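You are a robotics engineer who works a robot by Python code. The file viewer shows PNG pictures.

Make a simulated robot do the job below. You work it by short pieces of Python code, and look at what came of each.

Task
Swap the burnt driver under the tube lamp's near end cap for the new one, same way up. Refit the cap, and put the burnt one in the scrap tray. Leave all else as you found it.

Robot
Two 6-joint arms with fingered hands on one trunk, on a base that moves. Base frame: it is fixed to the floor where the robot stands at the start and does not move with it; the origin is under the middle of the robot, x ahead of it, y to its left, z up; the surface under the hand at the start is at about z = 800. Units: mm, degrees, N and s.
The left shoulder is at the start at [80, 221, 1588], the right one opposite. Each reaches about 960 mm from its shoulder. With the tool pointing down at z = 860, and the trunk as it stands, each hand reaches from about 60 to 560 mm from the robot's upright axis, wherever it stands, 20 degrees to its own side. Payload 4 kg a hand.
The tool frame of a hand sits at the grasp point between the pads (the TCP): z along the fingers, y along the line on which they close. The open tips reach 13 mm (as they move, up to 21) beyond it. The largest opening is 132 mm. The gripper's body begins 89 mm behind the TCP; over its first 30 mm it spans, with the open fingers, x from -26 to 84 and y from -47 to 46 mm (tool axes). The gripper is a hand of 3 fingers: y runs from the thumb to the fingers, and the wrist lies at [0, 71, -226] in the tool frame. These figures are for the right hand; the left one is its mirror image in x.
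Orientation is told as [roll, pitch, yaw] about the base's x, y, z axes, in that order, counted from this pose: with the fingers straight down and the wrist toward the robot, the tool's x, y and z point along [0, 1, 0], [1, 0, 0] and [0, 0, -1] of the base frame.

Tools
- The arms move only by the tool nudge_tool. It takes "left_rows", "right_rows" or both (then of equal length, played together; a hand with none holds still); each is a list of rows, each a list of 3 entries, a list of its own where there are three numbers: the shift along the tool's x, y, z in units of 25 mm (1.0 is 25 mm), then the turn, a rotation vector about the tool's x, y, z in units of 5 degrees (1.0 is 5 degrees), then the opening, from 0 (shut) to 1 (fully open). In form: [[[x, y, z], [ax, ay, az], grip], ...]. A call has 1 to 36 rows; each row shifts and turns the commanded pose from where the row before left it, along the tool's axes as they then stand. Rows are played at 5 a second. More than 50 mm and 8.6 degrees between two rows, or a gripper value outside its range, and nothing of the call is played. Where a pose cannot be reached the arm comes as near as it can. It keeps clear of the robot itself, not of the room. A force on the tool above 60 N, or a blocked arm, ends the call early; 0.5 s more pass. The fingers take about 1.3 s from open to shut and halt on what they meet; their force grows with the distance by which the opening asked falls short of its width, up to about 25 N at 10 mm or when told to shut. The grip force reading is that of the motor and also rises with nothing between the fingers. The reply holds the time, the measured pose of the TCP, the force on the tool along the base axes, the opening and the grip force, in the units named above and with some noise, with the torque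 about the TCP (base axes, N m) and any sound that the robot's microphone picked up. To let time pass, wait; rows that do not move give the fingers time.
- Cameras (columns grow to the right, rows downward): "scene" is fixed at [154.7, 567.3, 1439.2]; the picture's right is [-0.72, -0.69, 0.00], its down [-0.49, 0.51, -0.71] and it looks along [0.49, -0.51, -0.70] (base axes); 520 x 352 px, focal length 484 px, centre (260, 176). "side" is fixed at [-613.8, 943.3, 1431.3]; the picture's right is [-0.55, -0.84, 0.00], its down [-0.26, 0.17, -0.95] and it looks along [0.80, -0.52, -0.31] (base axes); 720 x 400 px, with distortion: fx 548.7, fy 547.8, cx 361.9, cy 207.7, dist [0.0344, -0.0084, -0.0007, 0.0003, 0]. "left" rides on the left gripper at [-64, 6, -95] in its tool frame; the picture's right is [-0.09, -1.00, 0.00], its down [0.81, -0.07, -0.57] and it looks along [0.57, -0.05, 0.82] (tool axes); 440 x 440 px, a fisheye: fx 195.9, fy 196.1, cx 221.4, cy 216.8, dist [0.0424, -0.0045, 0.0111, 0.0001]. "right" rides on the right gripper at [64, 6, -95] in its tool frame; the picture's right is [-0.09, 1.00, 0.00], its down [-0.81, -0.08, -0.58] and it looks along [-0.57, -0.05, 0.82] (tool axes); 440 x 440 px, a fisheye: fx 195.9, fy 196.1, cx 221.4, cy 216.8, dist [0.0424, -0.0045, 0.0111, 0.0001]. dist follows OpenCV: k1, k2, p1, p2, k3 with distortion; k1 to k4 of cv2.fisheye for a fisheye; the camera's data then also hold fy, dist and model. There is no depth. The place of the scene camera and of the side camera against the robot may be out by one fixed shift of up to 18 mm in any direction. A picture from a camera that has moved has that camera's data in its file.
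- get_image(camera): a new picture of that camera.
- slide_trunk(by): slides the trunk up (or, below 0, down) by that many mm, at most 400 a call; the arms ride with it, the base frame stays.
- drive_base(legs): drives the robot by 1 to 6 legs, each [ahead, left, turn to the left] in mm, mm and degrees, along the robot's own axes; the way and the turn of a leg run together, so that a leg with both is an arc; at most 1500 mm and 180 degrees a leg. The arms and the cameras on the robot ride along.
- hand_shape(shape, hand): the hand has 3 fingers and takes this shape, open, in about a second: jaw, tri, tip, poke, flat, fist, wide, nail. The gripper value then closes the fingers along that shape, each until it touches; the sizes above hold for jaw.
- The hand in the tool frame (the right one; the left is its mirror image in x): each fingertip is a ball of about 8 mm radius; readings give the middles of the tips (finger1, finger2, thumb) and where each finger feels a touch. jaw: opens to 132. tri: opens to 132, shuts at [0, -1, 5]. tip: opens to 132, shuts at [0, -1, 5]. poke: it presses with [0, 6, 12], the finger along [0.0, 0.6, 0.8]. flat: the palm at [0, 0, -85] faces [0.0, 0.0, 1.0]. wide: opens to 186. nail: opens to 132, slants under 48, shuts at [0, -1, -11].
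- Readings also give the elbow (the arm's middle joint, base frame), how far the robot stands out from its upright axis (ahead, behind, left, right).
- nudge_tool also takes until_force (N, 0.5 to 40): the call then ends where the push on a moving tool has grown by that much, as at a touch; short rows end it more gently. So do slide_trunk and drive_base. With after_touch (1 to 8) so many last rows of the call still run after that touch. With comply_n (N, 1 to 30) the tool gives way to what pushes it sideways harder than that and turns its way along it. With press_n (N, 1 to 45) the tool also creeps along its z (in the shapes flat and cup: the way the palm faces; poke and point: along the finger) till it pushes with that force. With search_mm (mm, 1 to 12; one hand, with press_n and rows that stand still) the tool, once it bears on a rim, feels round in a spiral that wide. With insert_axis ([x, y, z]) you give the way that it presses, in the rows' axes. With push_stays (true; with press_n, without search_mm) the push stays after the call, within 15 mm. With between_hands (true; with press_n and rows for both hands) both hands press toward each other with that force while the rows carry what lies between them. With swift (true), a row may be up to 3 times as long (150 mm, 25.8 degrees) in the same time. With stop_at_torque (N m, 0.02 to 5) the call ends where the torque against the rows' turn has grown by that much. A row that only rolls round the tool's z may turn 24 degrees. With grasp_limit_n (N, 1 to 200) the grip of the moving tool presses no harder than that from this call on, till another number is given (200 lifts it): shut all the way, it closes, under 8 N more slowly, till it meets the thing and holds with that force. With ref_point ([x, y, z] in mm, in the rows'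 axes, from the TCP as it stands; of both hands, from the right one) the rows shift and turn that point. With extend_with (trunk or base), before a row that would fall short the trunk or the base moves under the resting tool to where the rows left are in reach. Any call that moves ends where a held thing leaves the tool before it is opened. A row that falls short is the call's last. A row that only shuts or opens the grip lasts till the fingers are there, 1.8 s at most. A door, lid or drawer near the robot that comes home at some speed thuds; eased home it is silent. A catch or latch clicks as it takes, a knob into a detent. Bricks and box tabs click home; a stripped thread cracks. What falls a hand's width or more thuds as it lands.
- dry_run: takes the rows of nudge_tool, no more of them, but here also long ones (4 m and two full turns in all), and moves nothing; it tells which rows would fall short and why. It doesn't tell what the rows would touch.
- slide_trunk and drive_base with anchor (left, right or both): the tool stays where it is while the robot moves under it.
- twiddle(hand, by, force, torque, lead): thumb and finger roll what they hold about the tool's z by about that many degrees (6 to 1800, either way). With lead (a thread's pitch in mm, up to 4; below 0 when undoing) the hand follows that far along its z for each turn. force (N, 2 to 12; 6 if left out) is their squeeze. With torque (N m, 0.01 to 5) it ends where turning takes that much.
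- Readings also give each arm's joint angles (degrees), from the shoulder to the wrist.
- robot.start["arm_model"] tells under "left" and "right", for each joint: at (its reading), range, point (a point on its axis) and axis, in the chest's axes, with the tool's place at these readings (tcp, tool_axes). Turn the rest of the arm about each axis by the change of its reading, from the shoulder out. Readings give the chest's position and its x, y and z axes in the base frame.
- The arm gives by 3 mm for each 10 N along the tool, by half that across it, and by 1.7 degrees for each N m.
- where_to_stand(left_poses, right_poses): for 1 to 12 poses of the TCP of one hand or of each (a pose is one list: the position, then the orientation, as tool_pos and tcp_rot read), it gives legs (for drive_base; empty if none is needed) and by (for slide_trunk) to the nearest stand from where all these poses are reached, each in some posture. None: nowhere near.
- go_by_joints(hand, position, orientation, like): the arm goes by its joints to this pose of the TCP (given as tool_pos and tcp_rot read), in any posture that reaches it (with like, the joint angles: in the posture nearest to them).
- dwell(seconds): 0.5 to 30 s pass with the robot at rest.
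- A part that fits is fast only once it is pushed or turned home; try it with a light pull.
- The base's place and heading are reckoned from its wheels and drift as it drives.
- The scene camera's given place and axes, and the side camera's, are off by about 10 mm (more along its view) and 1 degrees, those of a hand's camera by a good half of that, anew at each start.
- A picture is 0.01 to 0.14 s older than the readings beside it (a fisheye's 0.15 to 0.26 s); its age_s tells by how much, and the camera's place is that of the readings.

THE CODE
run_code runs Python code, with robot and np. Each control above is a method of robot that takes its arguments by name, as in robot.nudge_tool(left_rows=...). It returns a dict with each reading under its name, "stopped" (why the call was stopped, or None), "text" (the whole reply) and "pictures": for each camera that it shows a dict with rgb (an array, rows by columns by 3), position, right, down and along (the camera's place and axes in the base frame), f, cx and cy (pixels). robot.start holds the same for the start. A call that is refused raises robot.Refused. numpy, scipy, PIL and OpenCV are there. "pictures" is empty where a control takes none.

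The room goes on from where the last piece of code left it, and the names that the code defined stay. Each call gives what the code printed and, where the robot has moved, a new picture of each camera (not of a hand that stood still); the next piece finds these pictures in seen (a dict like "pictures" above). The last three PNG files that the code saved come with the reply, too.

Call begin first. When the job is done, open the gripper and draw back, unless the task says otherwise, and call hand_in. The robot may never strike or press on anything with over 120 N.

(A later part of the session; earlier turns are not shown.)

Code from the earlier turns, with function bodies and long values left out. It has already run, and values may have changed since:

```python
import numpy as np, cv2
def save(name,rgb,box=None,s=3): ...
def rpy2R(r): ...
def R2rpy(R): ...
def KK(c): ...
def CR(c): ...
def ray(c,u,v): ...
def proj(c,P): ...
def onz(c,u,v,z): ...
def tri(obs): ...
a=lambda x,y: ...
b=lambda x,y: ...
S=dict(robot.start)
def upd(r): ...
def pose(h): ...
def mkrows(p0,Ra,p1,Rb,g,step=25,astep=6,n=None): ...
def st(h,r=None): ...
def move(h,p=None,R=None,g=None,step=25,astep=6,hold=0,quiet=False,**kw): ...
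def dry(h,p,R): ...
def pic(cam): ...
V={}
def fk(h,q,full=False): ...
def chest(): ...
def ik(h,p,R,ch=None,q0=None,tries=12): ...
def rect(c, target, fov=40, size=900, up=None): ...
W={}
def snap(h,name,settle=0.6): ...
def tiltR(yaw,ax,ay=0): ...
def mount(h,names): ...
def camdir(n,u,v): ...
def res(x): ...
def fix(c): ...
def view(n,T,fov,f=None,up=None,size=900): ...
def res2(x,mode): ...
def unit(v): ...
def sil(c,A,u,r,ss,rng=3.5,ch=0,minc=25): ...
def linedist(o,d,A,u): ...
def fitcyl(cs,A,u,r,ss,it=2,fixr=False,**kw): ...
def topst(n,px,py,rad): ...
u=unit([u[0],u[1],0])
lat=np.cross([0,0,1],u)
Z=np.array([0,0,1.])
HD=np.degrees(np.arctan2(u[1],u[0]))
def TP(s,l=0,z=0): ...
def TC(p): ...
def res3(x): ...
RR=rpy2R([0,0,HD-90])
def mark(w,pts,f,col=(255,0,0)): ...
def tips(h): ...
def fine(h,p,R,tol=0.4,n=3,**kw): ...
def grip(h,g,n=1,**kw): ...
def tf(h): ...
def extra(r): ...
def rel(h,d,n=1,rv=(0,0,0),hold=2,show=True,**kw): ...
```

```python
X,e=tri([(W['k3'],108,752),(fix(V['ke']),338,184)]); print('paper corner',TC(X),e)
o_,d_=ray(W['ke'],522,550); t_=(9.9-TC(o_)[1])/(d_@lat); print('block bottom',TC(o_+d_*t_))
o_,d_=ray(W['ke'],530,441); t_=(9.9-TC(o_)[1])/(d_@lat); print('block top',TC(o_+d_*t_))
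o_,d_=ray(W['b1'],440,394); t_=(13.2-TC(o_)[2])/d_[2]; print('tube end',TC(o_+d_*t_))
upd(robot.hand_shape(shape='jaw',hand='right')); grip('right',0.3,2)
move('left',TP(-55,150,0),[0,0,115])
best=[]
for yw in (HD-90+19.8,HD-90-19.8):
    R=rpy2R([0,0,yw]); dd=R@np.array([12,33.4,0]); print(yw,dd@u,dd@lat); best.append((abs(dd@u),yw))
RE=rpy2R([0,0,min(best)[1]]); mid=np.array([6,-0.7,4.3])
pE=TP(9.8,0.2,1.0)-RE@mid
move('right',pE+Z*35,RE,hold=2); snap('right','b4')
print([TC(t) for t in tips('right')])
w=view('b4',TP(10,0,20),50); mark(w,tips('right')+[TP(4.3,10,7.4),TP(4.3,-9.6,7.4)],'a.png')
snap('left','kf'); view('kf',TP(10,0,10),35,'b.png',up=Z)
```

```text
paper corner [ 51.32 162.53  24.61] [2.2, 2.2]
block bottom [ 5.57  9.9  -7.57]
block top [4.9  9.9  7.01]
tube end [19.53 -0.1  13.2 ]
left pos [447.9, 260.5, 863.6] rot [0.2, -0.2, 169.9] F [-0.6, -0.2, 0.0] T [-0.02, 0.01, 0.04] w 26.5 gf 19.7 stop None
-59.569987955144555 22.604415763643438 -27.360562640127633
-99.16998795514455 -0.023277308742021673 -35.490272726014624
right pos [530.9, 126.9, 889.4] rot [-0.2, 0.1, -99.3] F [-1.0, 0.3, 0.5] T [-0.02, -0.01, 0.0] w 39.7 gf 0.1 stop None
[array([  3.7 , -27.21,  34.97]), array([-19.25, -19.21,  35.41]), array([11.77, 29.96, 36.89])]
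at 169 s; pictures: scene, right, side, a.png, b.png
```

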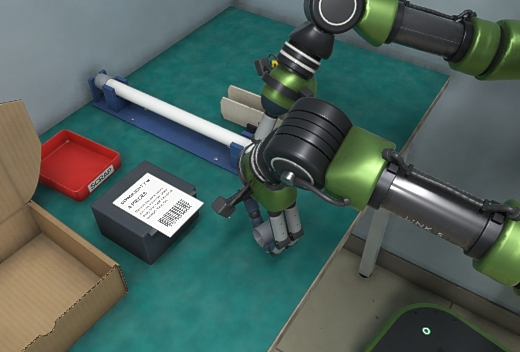

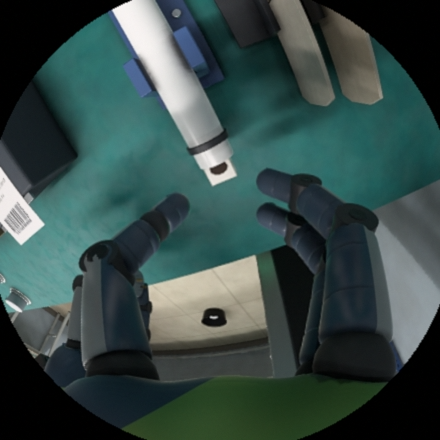

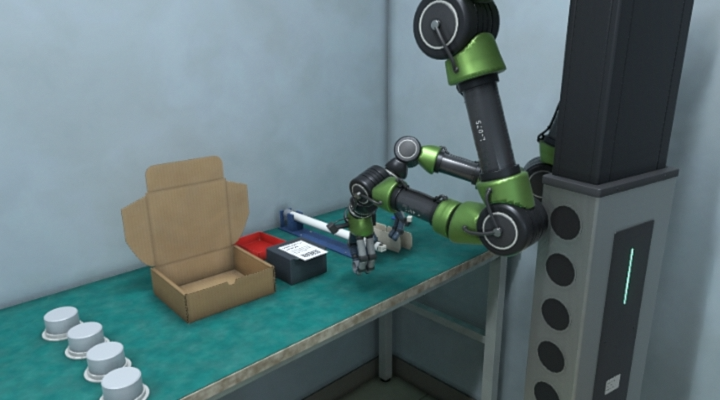

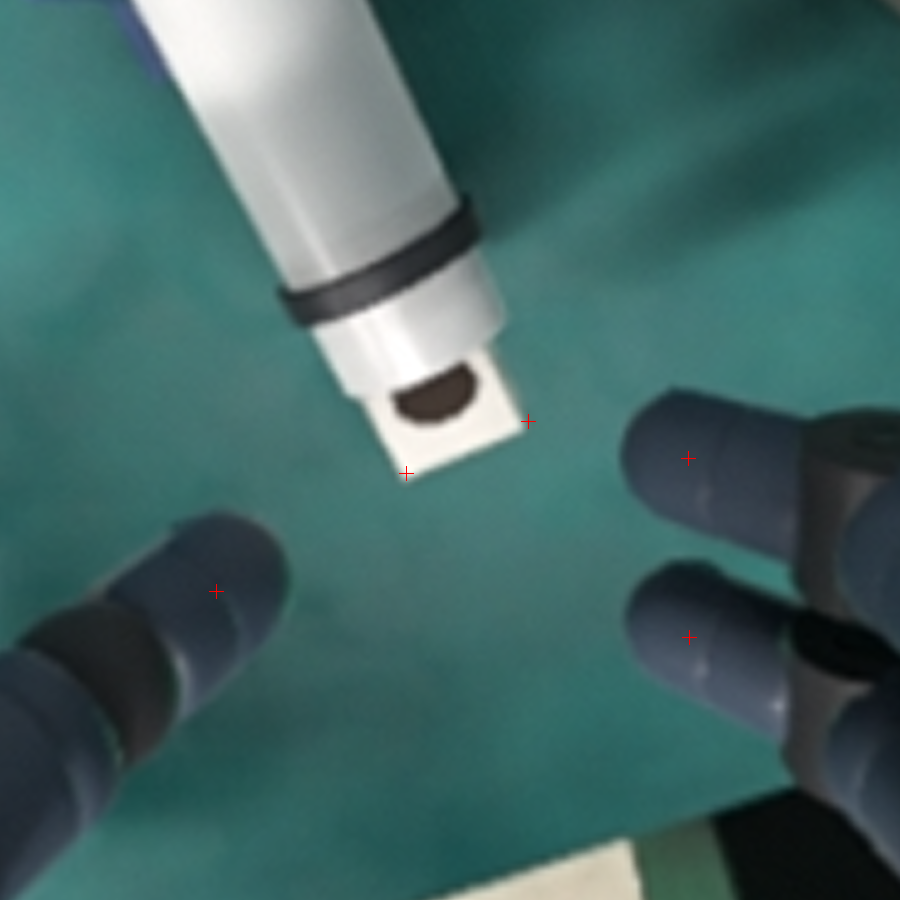

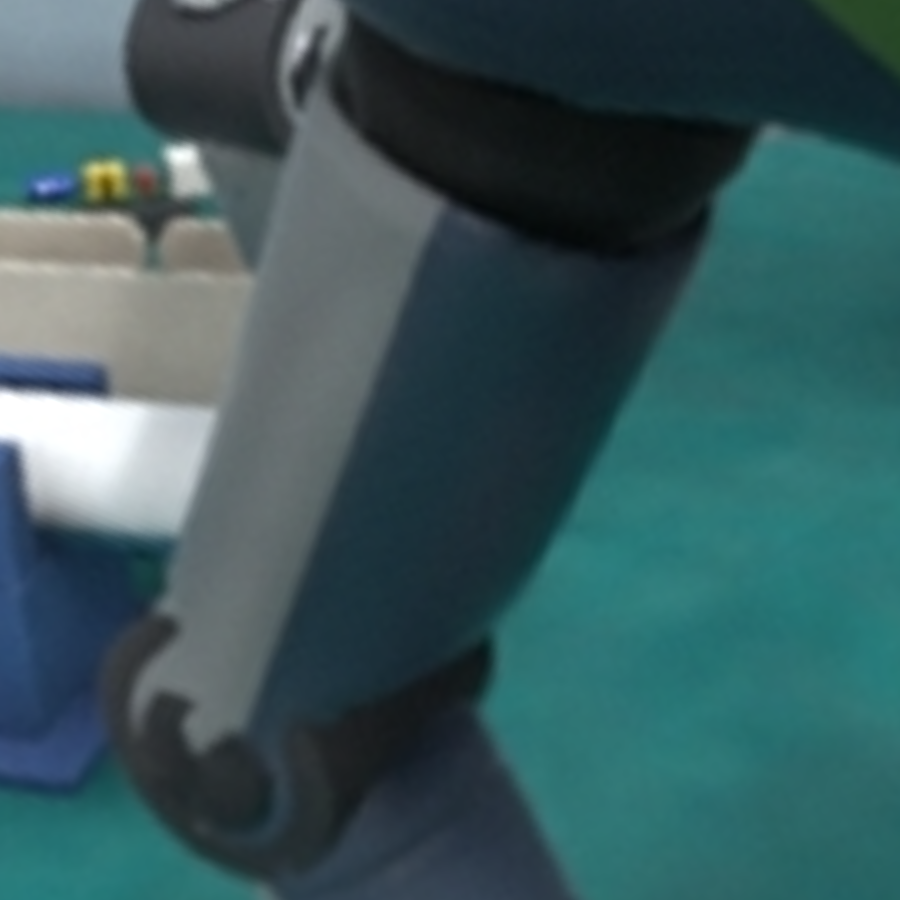

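```python
dry('left',TP(-55,150,0),[0,0,115])
dry('left',TP(-55,190,5),[0,0,165])
```

```text
left hand would fall short: row 1, 2, 3, 4, 5, 6, 7 (row 1: the arm would meet the robot's body; short by 2.0 mm and 8.0 degrees; another posture of the arm reaches the last pose; with extend_with the robot looks for a place from which the rows are in reach)
left fingertips at the last pose, as now bent (base frame): [[450.0, 283.0, 844.0], [428.0, 273.0, 844.0], [456.0, 242.0, 845.0]]
left hand would fall short: row 1 (row 1: the arm would meet the robot's body; short by 42.0 mm and 5.0 degrees; the last pose is in reach with the trunk moved by -100.0 mm; with extend_with the robot looks for a place from which the rows are in reach)
left fingertips at the last pose, as now bent (base frame): [[424.0, 317.0, 849.0], [418.0, 294.0, 849.0], [460.0, 295.0, 850.0]]
at 169 s; pictures: scene, side
```

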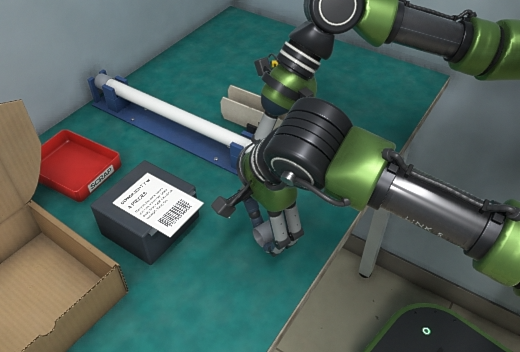

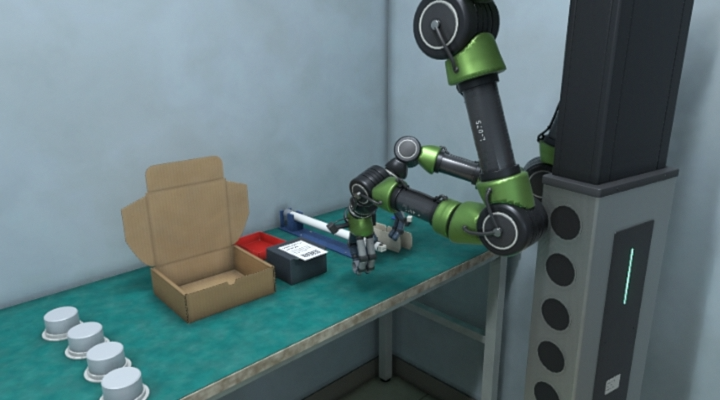

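```python
dry('left',TP(-25,150,20),[0,0,170])
move('left',TP(-25,150,20),[0,0,170])
dry('left',TP(-35,150,10),[0,0,115])
move('left',TP(-35,150,10),[0,0,115])
snap('left','kf'); view('kf',TP(10,0,10),35,'b.png',up=Z); print(S['left_joint angles'],S['left_elbow'])
```

```text
every row is in reach
left fingertips at the last pose, as now bent (base frame): [[460.0, 281.0, 864.0], [456.0, 258.0, 864.0], [497.0, 263.0, 865.0]]
left pos [475.1, 266.8, 867.7] rot [0.0, 0.1, 169.8] F [1.1, -0.3, -0.3] T [-0.02, 0.0, 0.0] w 26.5 gf 20.5 stop None
every row is in reach
left fingertips at the last pose, as now bent (base frame): [[472.0, 286.0, 855.0], [450.0, 276.0, 855.0], [478.0, 245.0, 856.0]]
left pos [467.9, 265.3, 858.5] rot [-0.1, -0.2, 115.4] F [-0.2, -0.1, -1.0] T [0.02, 0.06, 0.02] w 26.5 gf 20.1 stop None
[22.1, -15.4, 0.0, 116.9, 40.0, -96.7, 99.7] [119.3, 196.0, 1057.6]
at 173 s; pictures: scene, left, side, b.png
```

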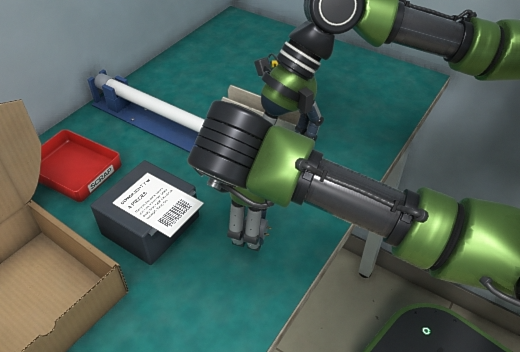

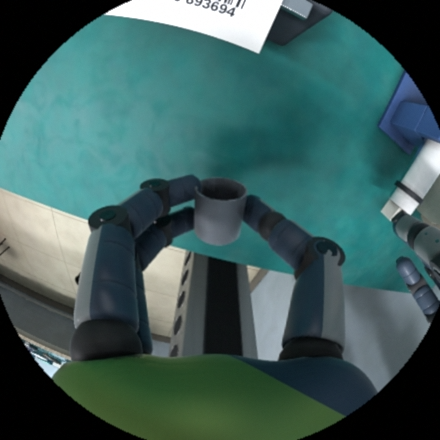

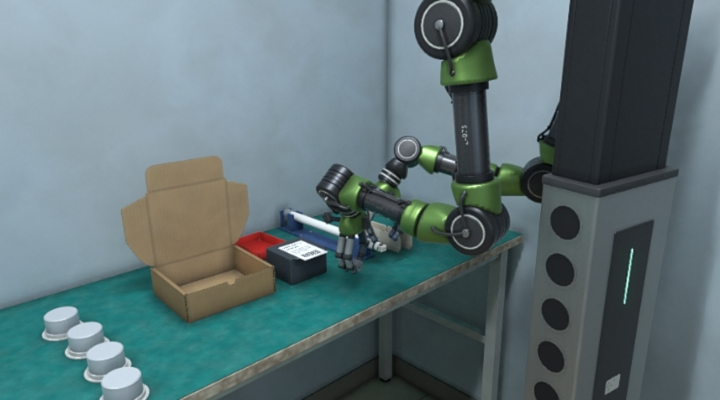

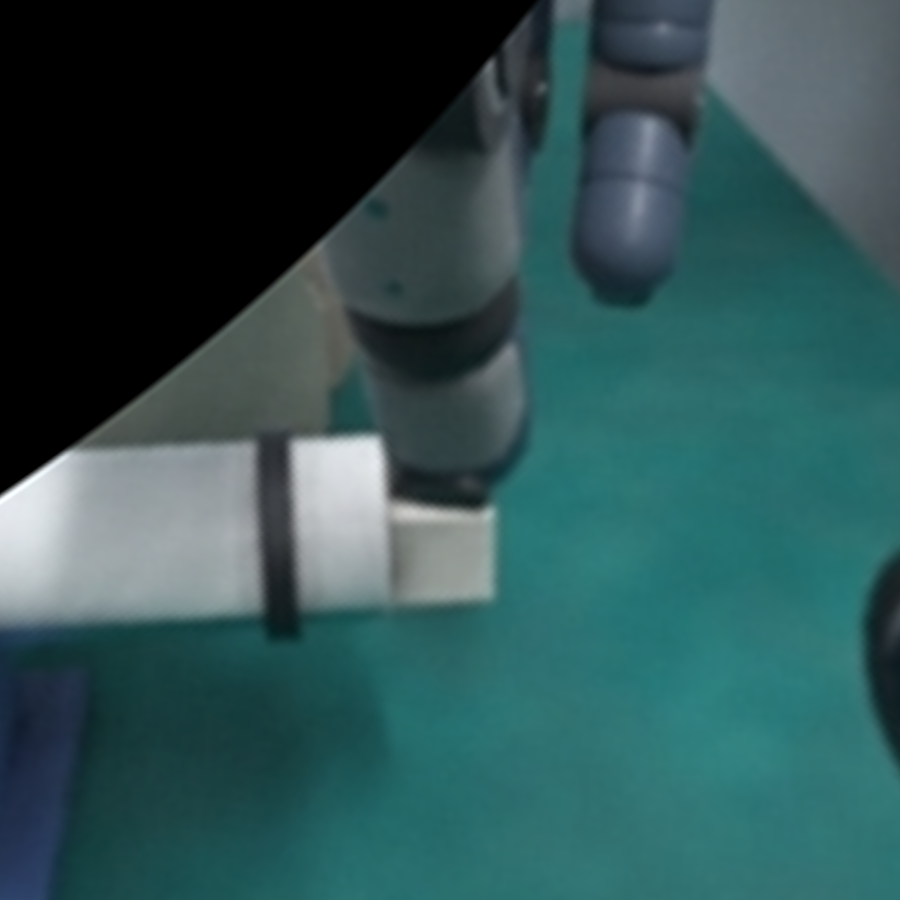

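```python
pE=TP(9.8,0.2,0.0)-RE@mid
move('right',pE,RE,step=8,until_force=4); fine('right',pE,RE,tol=0.7,n=2)
snap('right','b5'); print([TC(t) for t in tips('right')])
w=view('b5',TP(10,0,0),50); mark(w,tips('right')+[TP(4.3,10,7.4),TP(4.3,-9.6,7.4)],'a.png')
snap('left','kg'); w=view('kg',TP(10,0,10),35,up=Z); mark(w,tips('right')+[TP(4.3,10,7.4),TP(4.3,10,-7.4)],'b.png')
```

```text
right pos [535.7, 125.1, 852.7] rot [-0.1, 0.1, -99.3] F [-0.2, 0.0, -0.1] T [-0.02, 0.02, -0.01] w 39.7 gf 0.0 stop None
right pos [534.1, 126.3, 852.9] rot [-0.1, 0.0, -98.9] F [-1.1, 0.5, -0.6] T [0.01, -0.01, 0.02] w 39.7 gf 0.1 stop None
  tube coords [5.04 1.86 4.24]
[array([  6.82, -28.47,  -1.23]), array([-16.18, -20.63,  -0.79]), array([14.5 , 28.76,  0.49])]
at 177 s; pictures: scene, right, side, a.png, b.png
```

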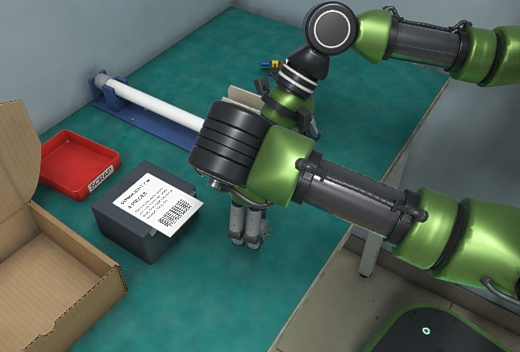

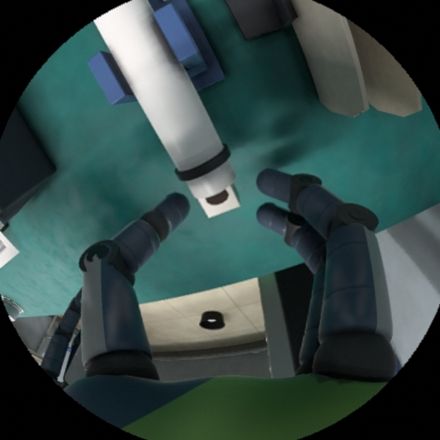

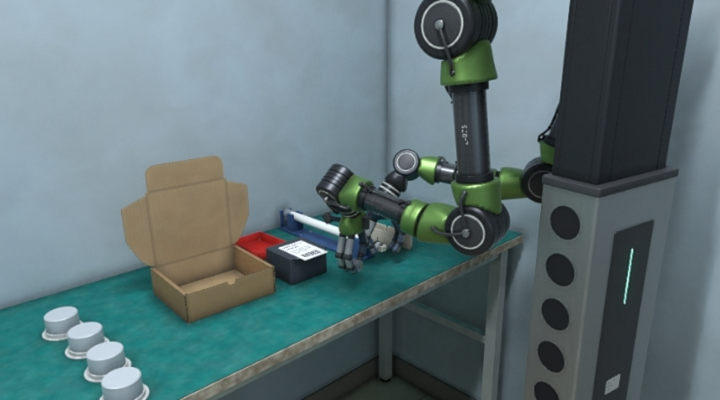

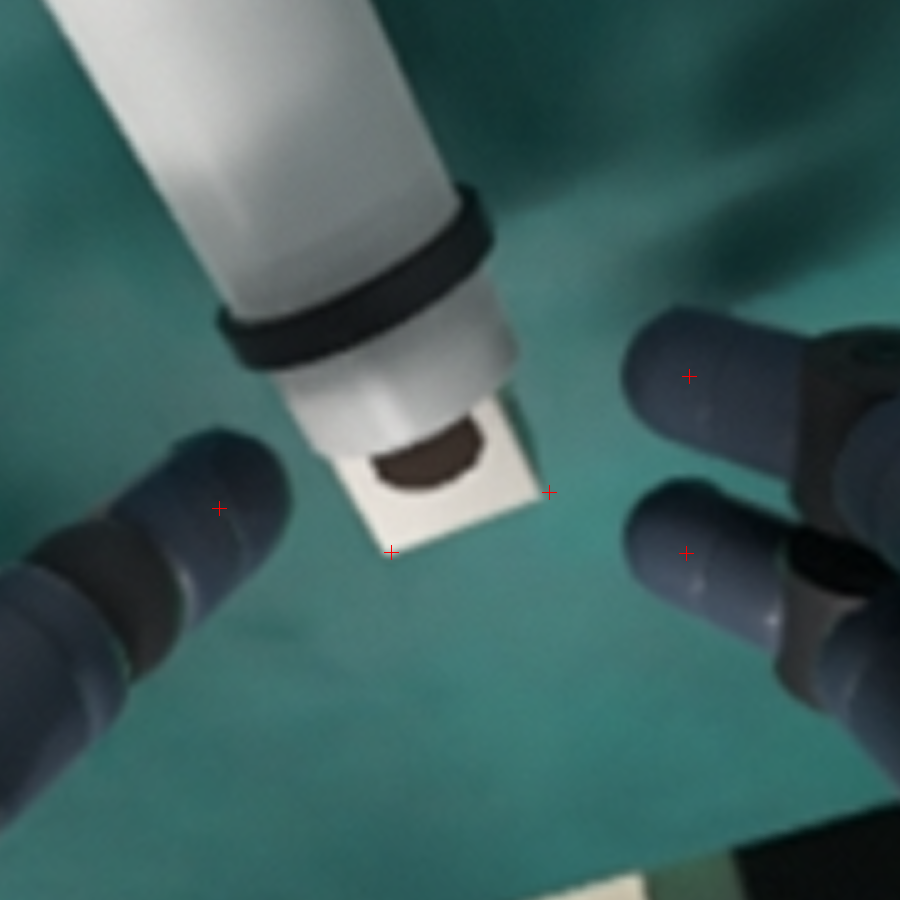

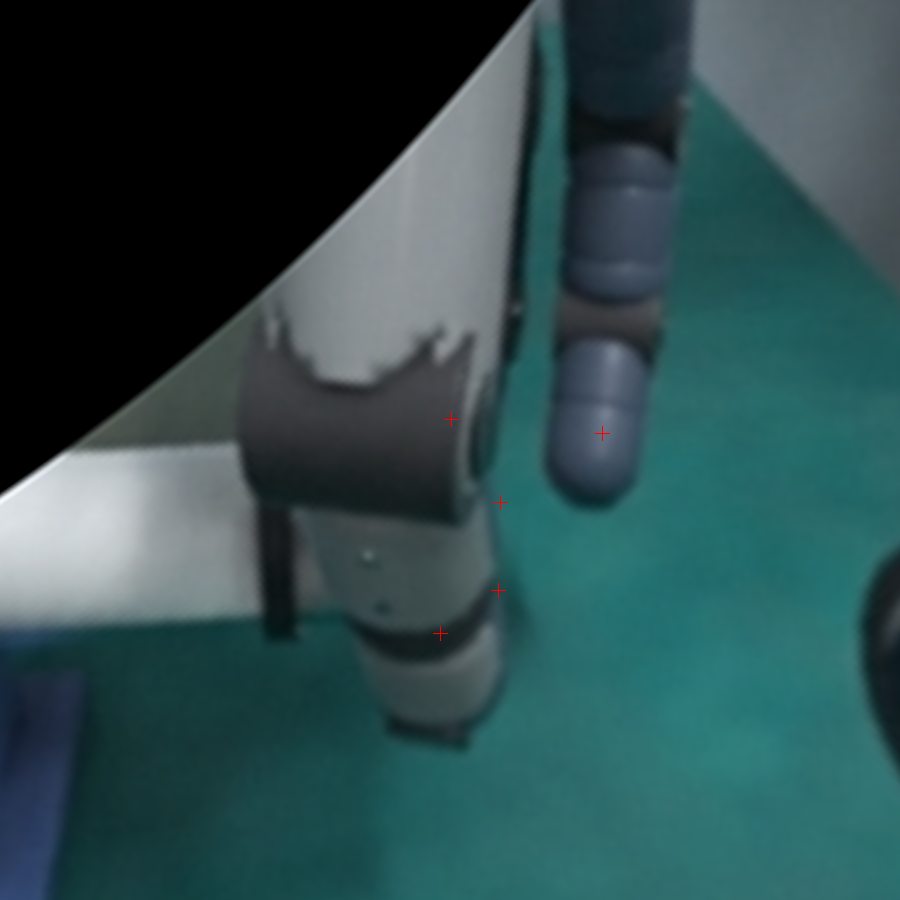

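```python
rel('right',[-1.7,0,0])
r=grip('right',0.0,8,grasp_limit_n=5); tf('right'); extra(r); print([TC(t) for t in tips('right')])
snap('right','b6'); w=view('b6',TP(10,0,0),50,'a.png')
```

```text
right tube pos [3.79 1.18 4.14] rot [-0.1, -0.1, -98.9] F(s,l,z) [0.37 0.34 0.8 ] T [ 0.02 -0.01  0.02] w 39.7 gf 0.3 stop None
right tube pos [3.81 1.28 4.14] rot [-0.1, -0.1, -98.9] F(s,l,z) [-0.49  0.09  0.9 ] T [-0.02  0.01  0.01] w 11.9 gf 5.1 stop None
  > left_mean force: [0.09, 0.16, -0.07]
  > left_touch: [[-12.2, 14.5, 2.8], [12.9, 13.9, 2.9], [0.0, -14.9, 1.5]]
  > right_mean force: [-0.12, 0.1, 0.03]
  > right_touch: [[8.6, 11.4, 3.4], -, [2.4, -7.8, 1.7]]
  > right joints allow a turn about the tool's z of: [30.0, -80.0]
[array([  9.71, -18.55,  -1.45]), array([-8.17,  1.91,  1.36]), array([ 7.67, 15.18,  0.72])]
at 182 s; pictures: scene, right, side, a.png
```

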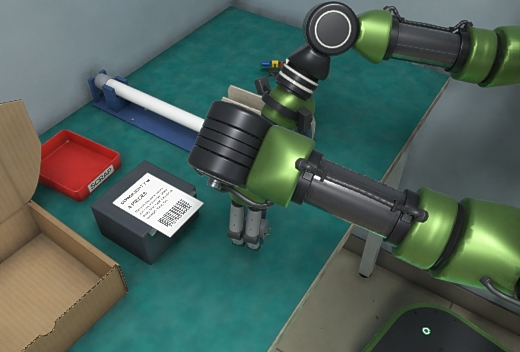

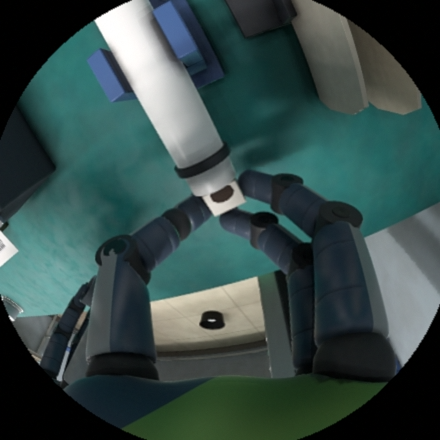

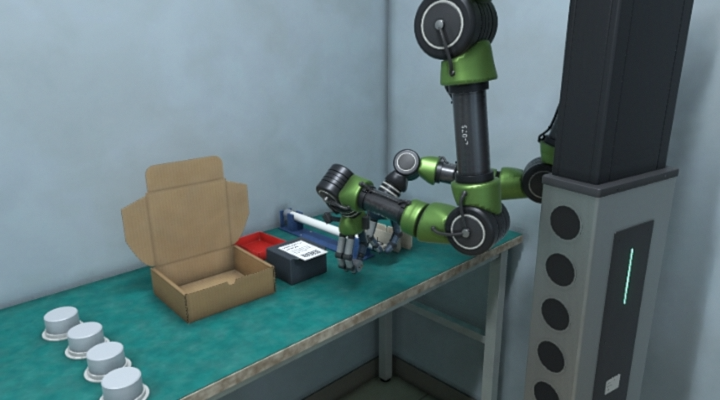

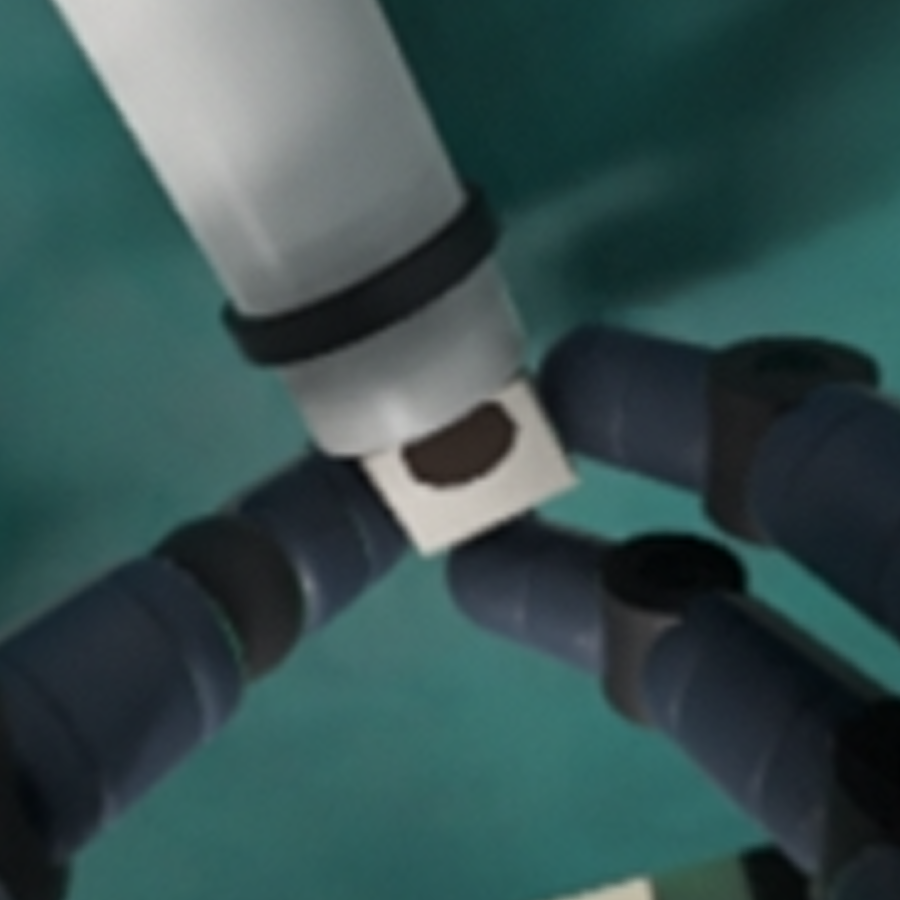

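```python
rel('right',[0,2.0,0],rv=(0,0,-2.5))
for i in range(3):
    r=rel('right',[-6,0,0],n=3,until_force=5)
    if r['stopped']: break
extra(r)
snap('right','b7'); w=view('b7',TP(5,0,0),50,'a.png')
snap('left','kh'); w=view('kh',TP(10,0,10),35,'b.png',up=Z)
```

```text
right tube pos [3.35 3.7  2.84] rot [-0.2, 0.2, -101.1] F(s,l,z) [0.04 0.2  0.5 ] T [0.   0.01 0.04] w 12.0 gf 5.2 stop None
right tube pos [-3.74  2.79  3.24] rot [-0.2, 0.2, -101.2] F(s,l,z) [ 0.26 -0.25 -0.6 ] T [-0.03 -0.    0.  ] w 12.0 gf 5.4 stop None
right tube pos [-9.45  3.26  3.44] rot [-0.2, 0.2, -101.2] F(s,l,z) [-0.45  0.29 -0.1 ] T [ 0.01 -0.01  0.03] w 12.0 gf 5.3 stop None
right tube pos [-15.34   3.85   1.84] rot [-0.2, 0.2, -101.2] F(s,l,z) [-0.41 -0.02  0.5 ] T [-0.01 -0.01  0.02] w 10.8 gf 4.7 stop None
  > left_mean force: [0.07, -0.12, 0.21]
  > left_touch: [[-12.7, 13.7, 2.6], [12.1, 13.9, 2.5], [0.4, -14.9, 1.7]]
  > right_mean force: [-0.02, -0.03, -0.13]
  > right_touch: [[8.9, 10.0, 4.7], -, [2.8, -8.0, 3.9]]
  > right joints allow a turn about the tool's z of: [20.0, -80.0]
at 187 s; pictures: scene, right, side, a.png, b.png
```

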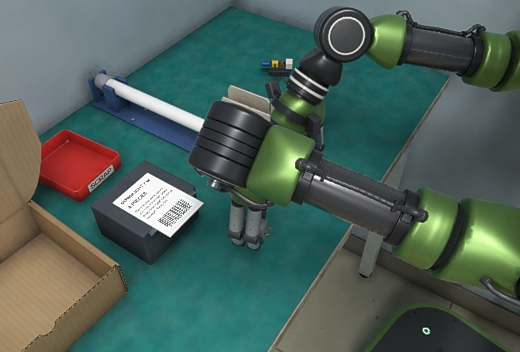

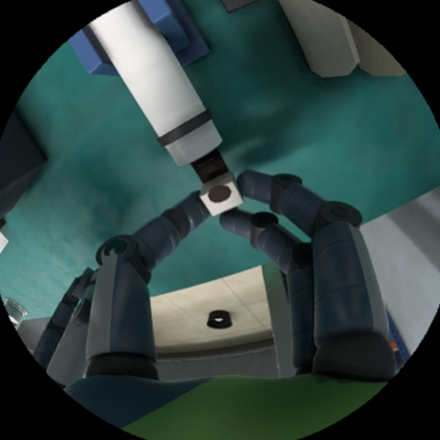

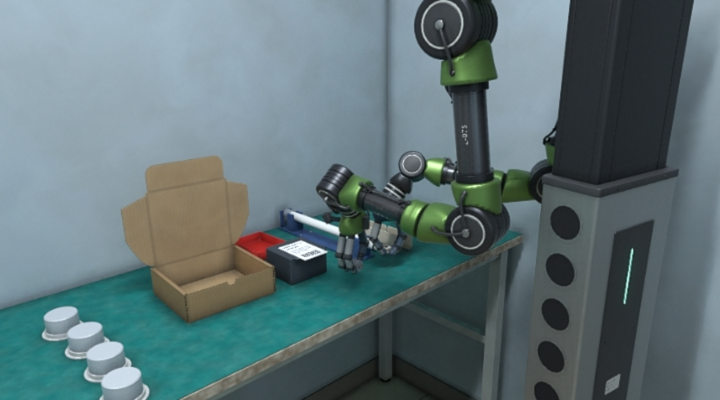

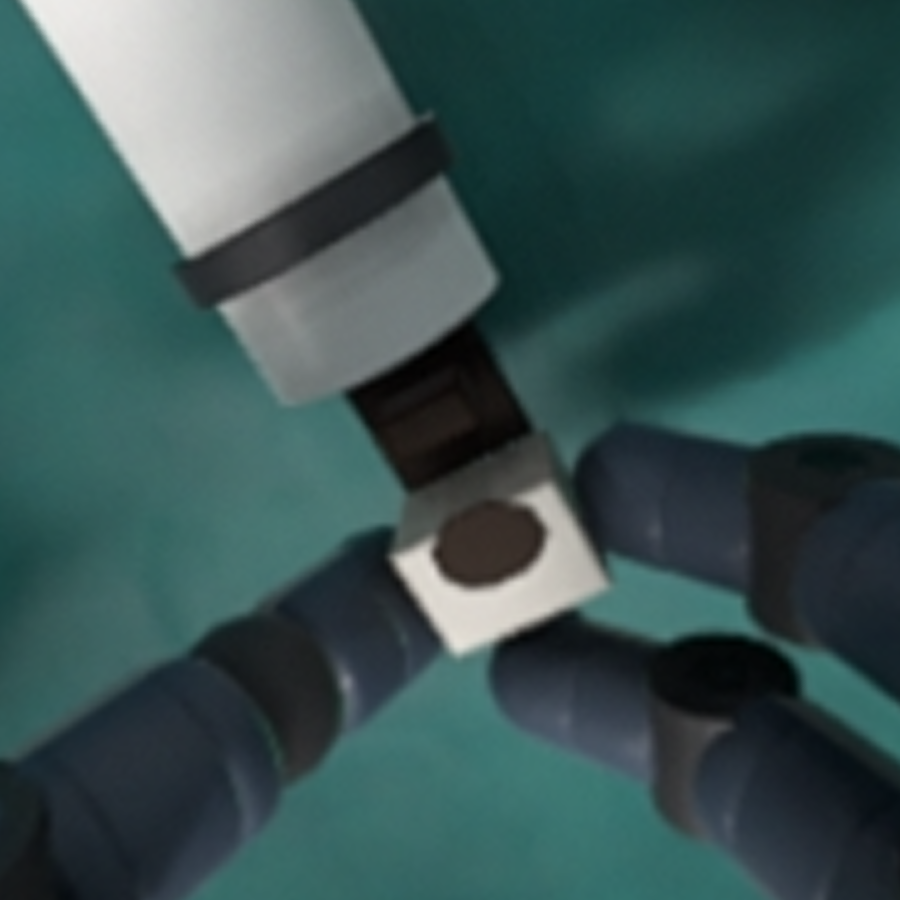

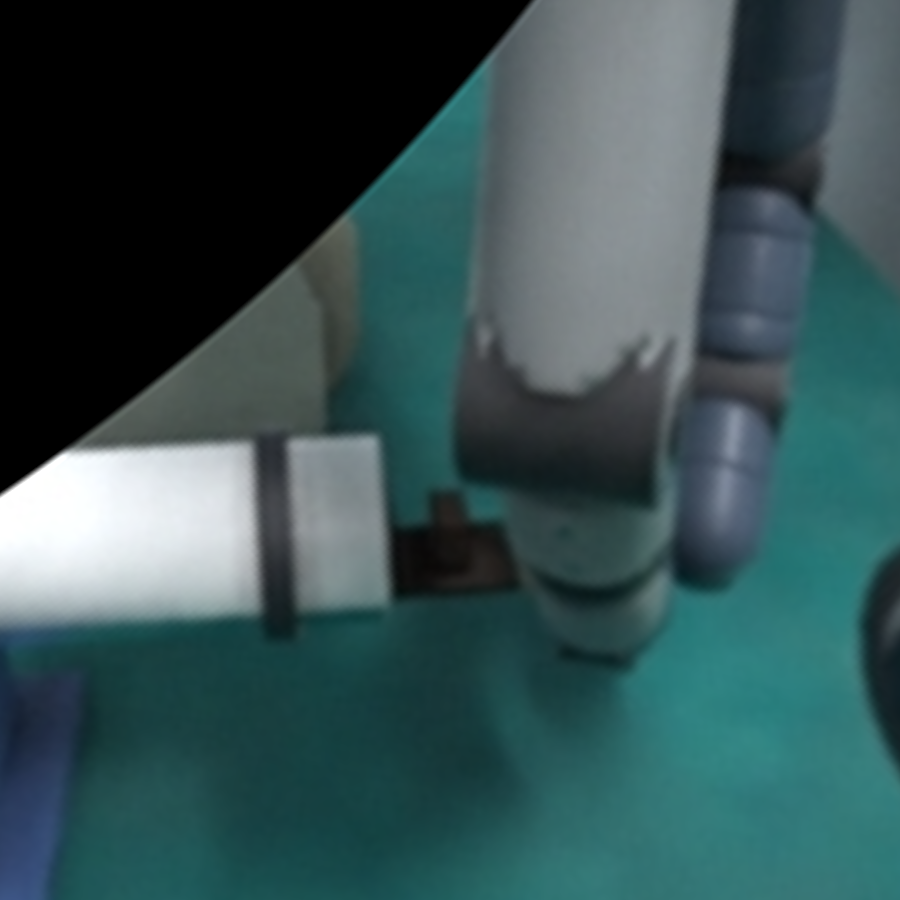

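```python
r=grip('right',0.0,4,grasp_limit_n=9); tf('right'); extra(r)
rel('right',[-8,0.5,2.0],n=3,until_force=4)
for i in range(2):
    r=rel('right',[-10,0,0],n=4,until_force=4)
    if r['stopped']: break
extra(r)
snap('right','b8'); w=view('b8',TP(-10,0,0),50,'a.png')
snap('left','ki'); w=view('ki',TP(-5,0,5),35,'b.png',up=Z)
```

```text
right tube pos [-15.07   3.7    2.14] rot [-0.2, 0.2, -101.2] F(s,l,z) [-0.39 -0.44 -0.2 ] T [-0.01  0.04  0.01] w 9.9 gf 9.0 stop None
  > left_mean force: [-0.27, -0.12, -0.14]
  > left_touch: [[-12.3, 14.1, 2.0], [11.9, 14.0, 3.6], [0.9, -14.8, 1.7]]
  > right_mean force: [-0.19, 0.08, -0.17]
  > right_touch: [[8.3, 11.1, 4.9], -, [3.0, -5.6, 4.7]]
  > right joints allow a turn about the tool's z of: [20.0, -80.0]
right tube pos [-21.69   4.74   7.64] rot [-0.2, 0.2, -101.2] F(s,l,z) [ 0.31  0.04 -0.9 ] T [ 0.03 -0.03  0.02] w 9.6 gf 9.3 stop None
right tube pos [-32.72   5.08   6.44] rot [-0.2, 0.2, -101.2] F(s,l,z) [ 0.13 -0.94  0.7 ] T [0.01 0.04 0.03] w 9.6 gf 9.5 stop None
right tube pos [-42.68   3.49   6.34] rot [-0.2, 0.2, -101.2] F(s,l,z) [-0.35 -0.24  0.2 ] T [-0.02 -0.03  0.03] w 8.1 gf 8.5 stop None
  > left_mean force: [0.25, 0.09, 0.0]
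  > left_touch: [[-11.7, 14.2, 3.1], [11.6, 14.2, 3.4], [0.0, -13.9, 2.4]]
  > right_mean force: [0.14, -0.2, 0.29]
  > right_touch: [[8.8, 11.1, 5.0], -, [3.1, -7.3, 4.3]]
  > right joints allow a turn about the tool's z of: [20.0, -80.0]
at 193 s; pictures: scene, right, side, a.png, b.png
```

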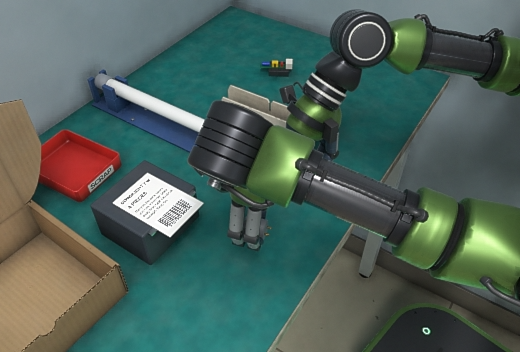

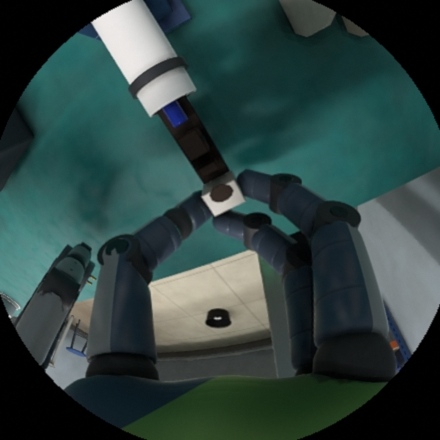

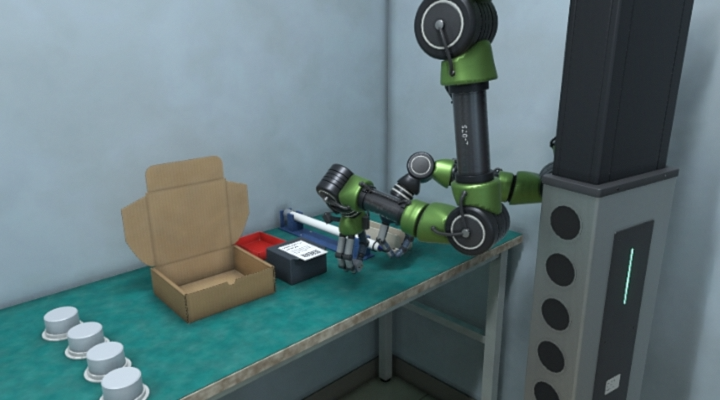

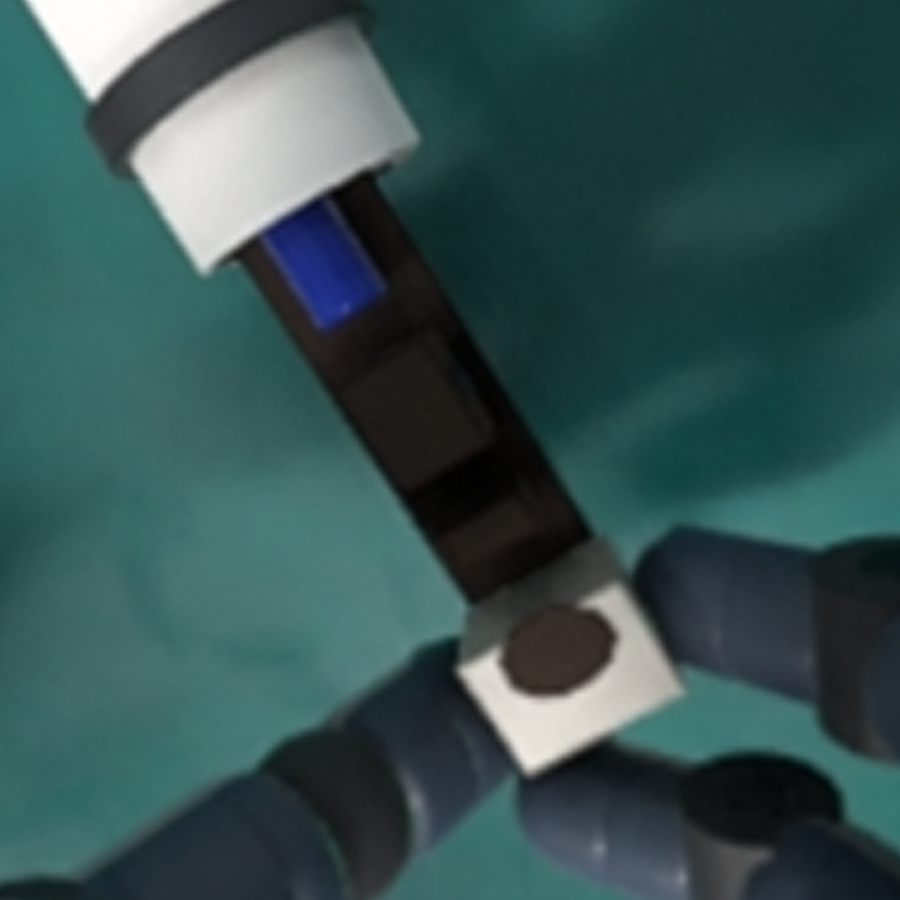

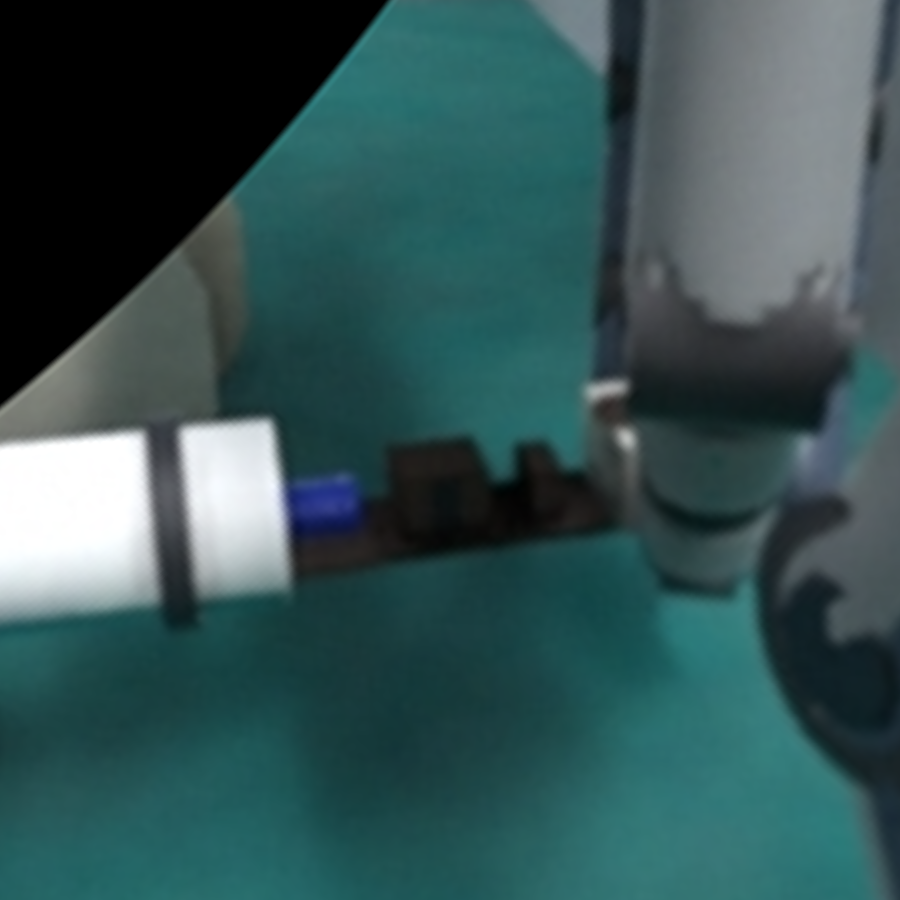

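```python
def tview(n,pt,fov,f=None,size=900):
    c=fix(V[n]); return view(n,c['tp']+c['tR']@np.array(pt,float),fov,f,size=size)
rel('right',[0,0,2.5],n=2)
snap('right','b9'); snap('left','kj')
ims=[tview(n,[28,-8,5],45,size=500)['rgb'] for n in ('b6','b7','b8','b9')]
save('a.png',np.vstack([np.hstack(ims[:2]),np.hstack(ims[2:])]),None,1)
w=view('kj',TP(-5,0,5),35,'b.png',up=Z)
```

```text
right tube pos [-42.91   4.45   8.04] rot [-0.2, 0.2, -101.2] F(s,l,z) [-0.26  0.25  0.3 ] T [-0.01 -0.01  0.01] w 8.1 gf 9.3 stop None
at 196 s; pictures: scene, side, a.png, b.png
```

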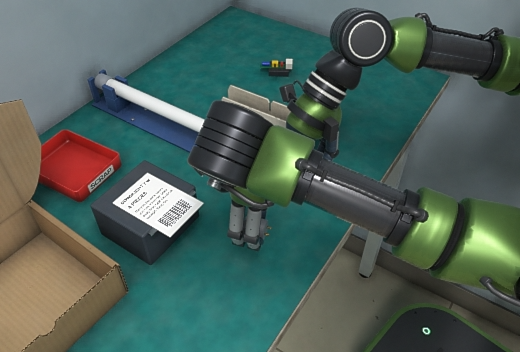

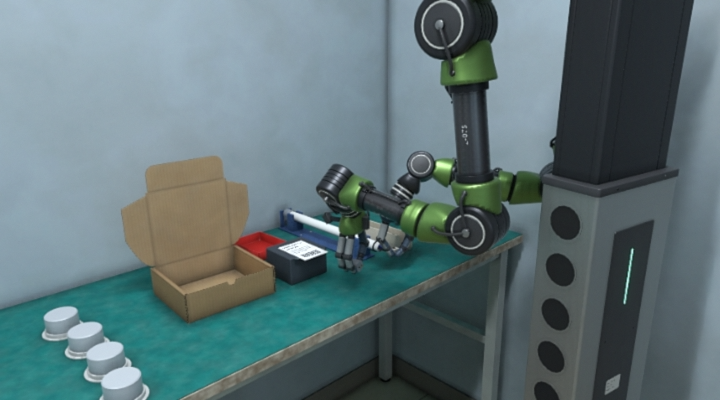

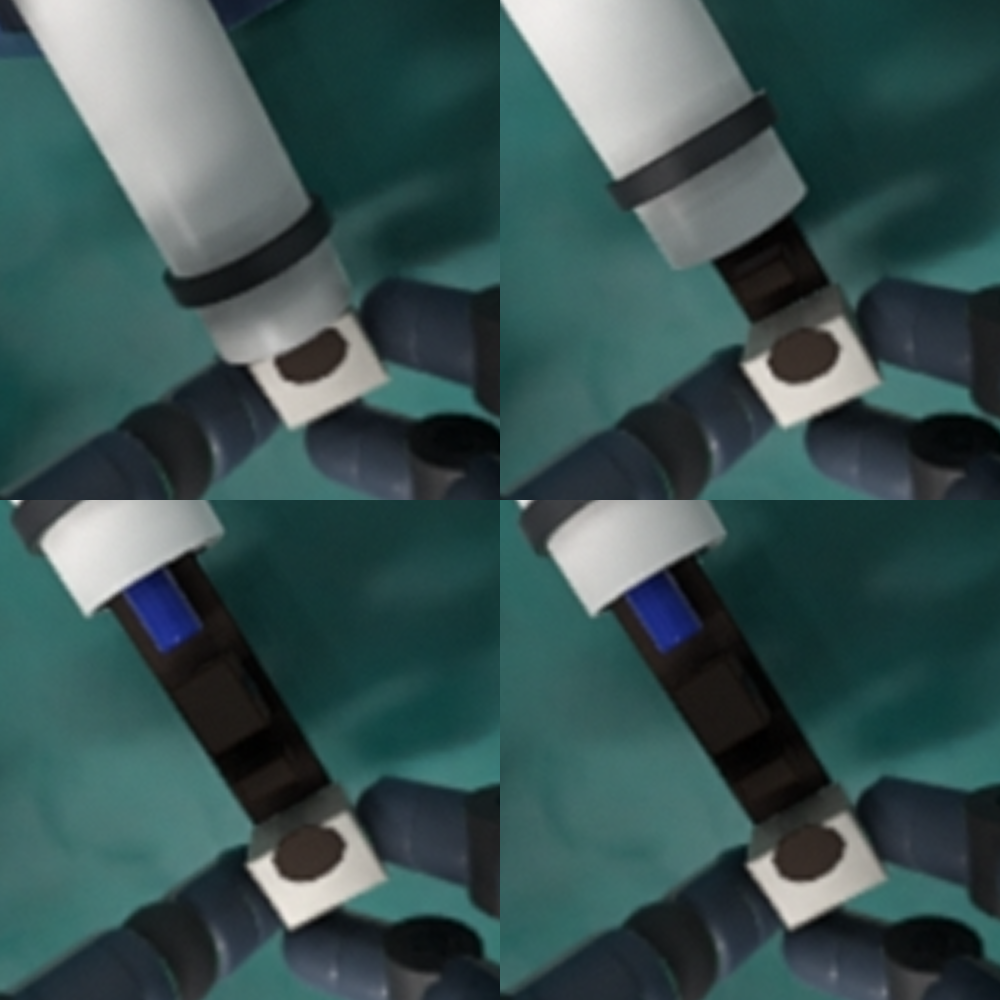

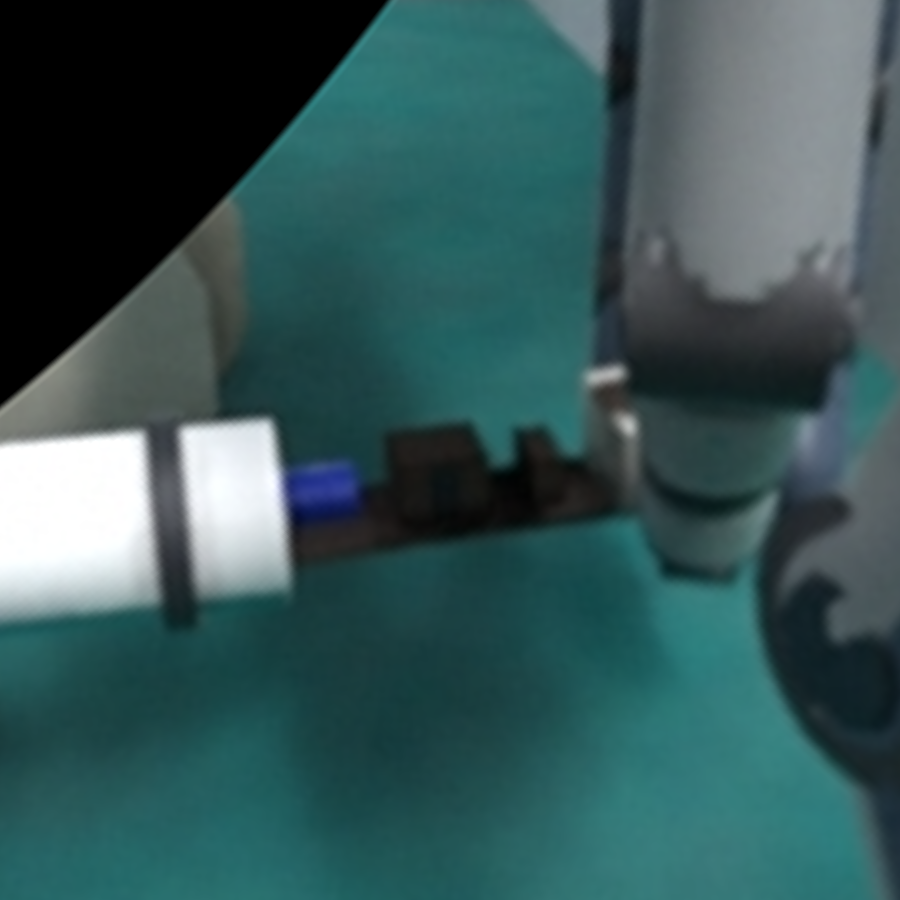

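```python
r=rel('right',[-25,0,-1],n=6,until_force=4)
snap('right','b10'); snap('left','kk'); tview('b10',[35,-10,5],60,'a.png')
print(S['right_joint angles'])
p,R=pose('right'); BGRIP=(p,R)
if not r['stopped']:
    move('right',p+[0,0,25],R,step=10)
    move('right',[515,-60,880],R,step=20)
    move('right',[515,-60,825],R,step=10)
    r=move('right',[515,-60,803],R,step=2,until_force=2.5); extra(r)
    snap('right','b11'); tview('b11',[25,-8,5],60,'b.png')
```

```text
right tube pos [-68.31   5.15   6.94] rot [-0.2, 0.2, -101.2] F(s,l,z) [ 0.29  0.45 -0.1 ] T [-0.03 -0.    0.02] w 8.1 gf 8.9 stop None
[-44.7, -0.5, 0.0, 101.7, 22.9, -68.1, 143.8]
right pos [461.8, 115.1, 881.1] rot [-0.2, 0.2, -101.2] F [0.6, -0.1, 0.3] T [0.0, 0.0, 0.03] w 8.0 gf 8.9 stop None
right pos [514.4, -59.0, 880.3] rot [-0.2, 0.3, -101.2] F [-0.4, 0.8, 0.9] T [-0.01, -0.01, 0.01] w 8.0 gf 9.1 stop None
right pos [513.6, -61.6, 824.8] rot [-0.2, 0.2, -101.2] F [-0.2, 0.1, -0.3] T [0.03, -0.03, 0.0] w 8.0 gf 9.4 stop None
right pos [517.1, -59.7, 814.1] rot [-0.2, 0.2, -101.2] F [-0.1, 0.2, 0.4] T [0.01, -0.02, 0.05] w 8.0 gf 8.5 stop stopped in row 8 (right hand): the force on the tool changed by as much as was asked; the commanded pose now lies on the row's line, as far along as the tool got
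  > left_touch: [[-12.0, 13.8, 2.2], [11.3, 14.4, 3.0], [-0.6, -15.1, 1.7]]
  > right_touch: [[9.0, 9.9, 4.8], -, [2.8, -7.9, 5.3]]
  > right joints allow a turn about the tool's z of: [40.0, -60.0]
  > stopped in row 8 (right hand): the force on the tool changed by as much as was asked; the commanded pose now lies on the row's line, as far along as the tool got
at 207 s; pictures: scene, right, side, a.png, b.png
```

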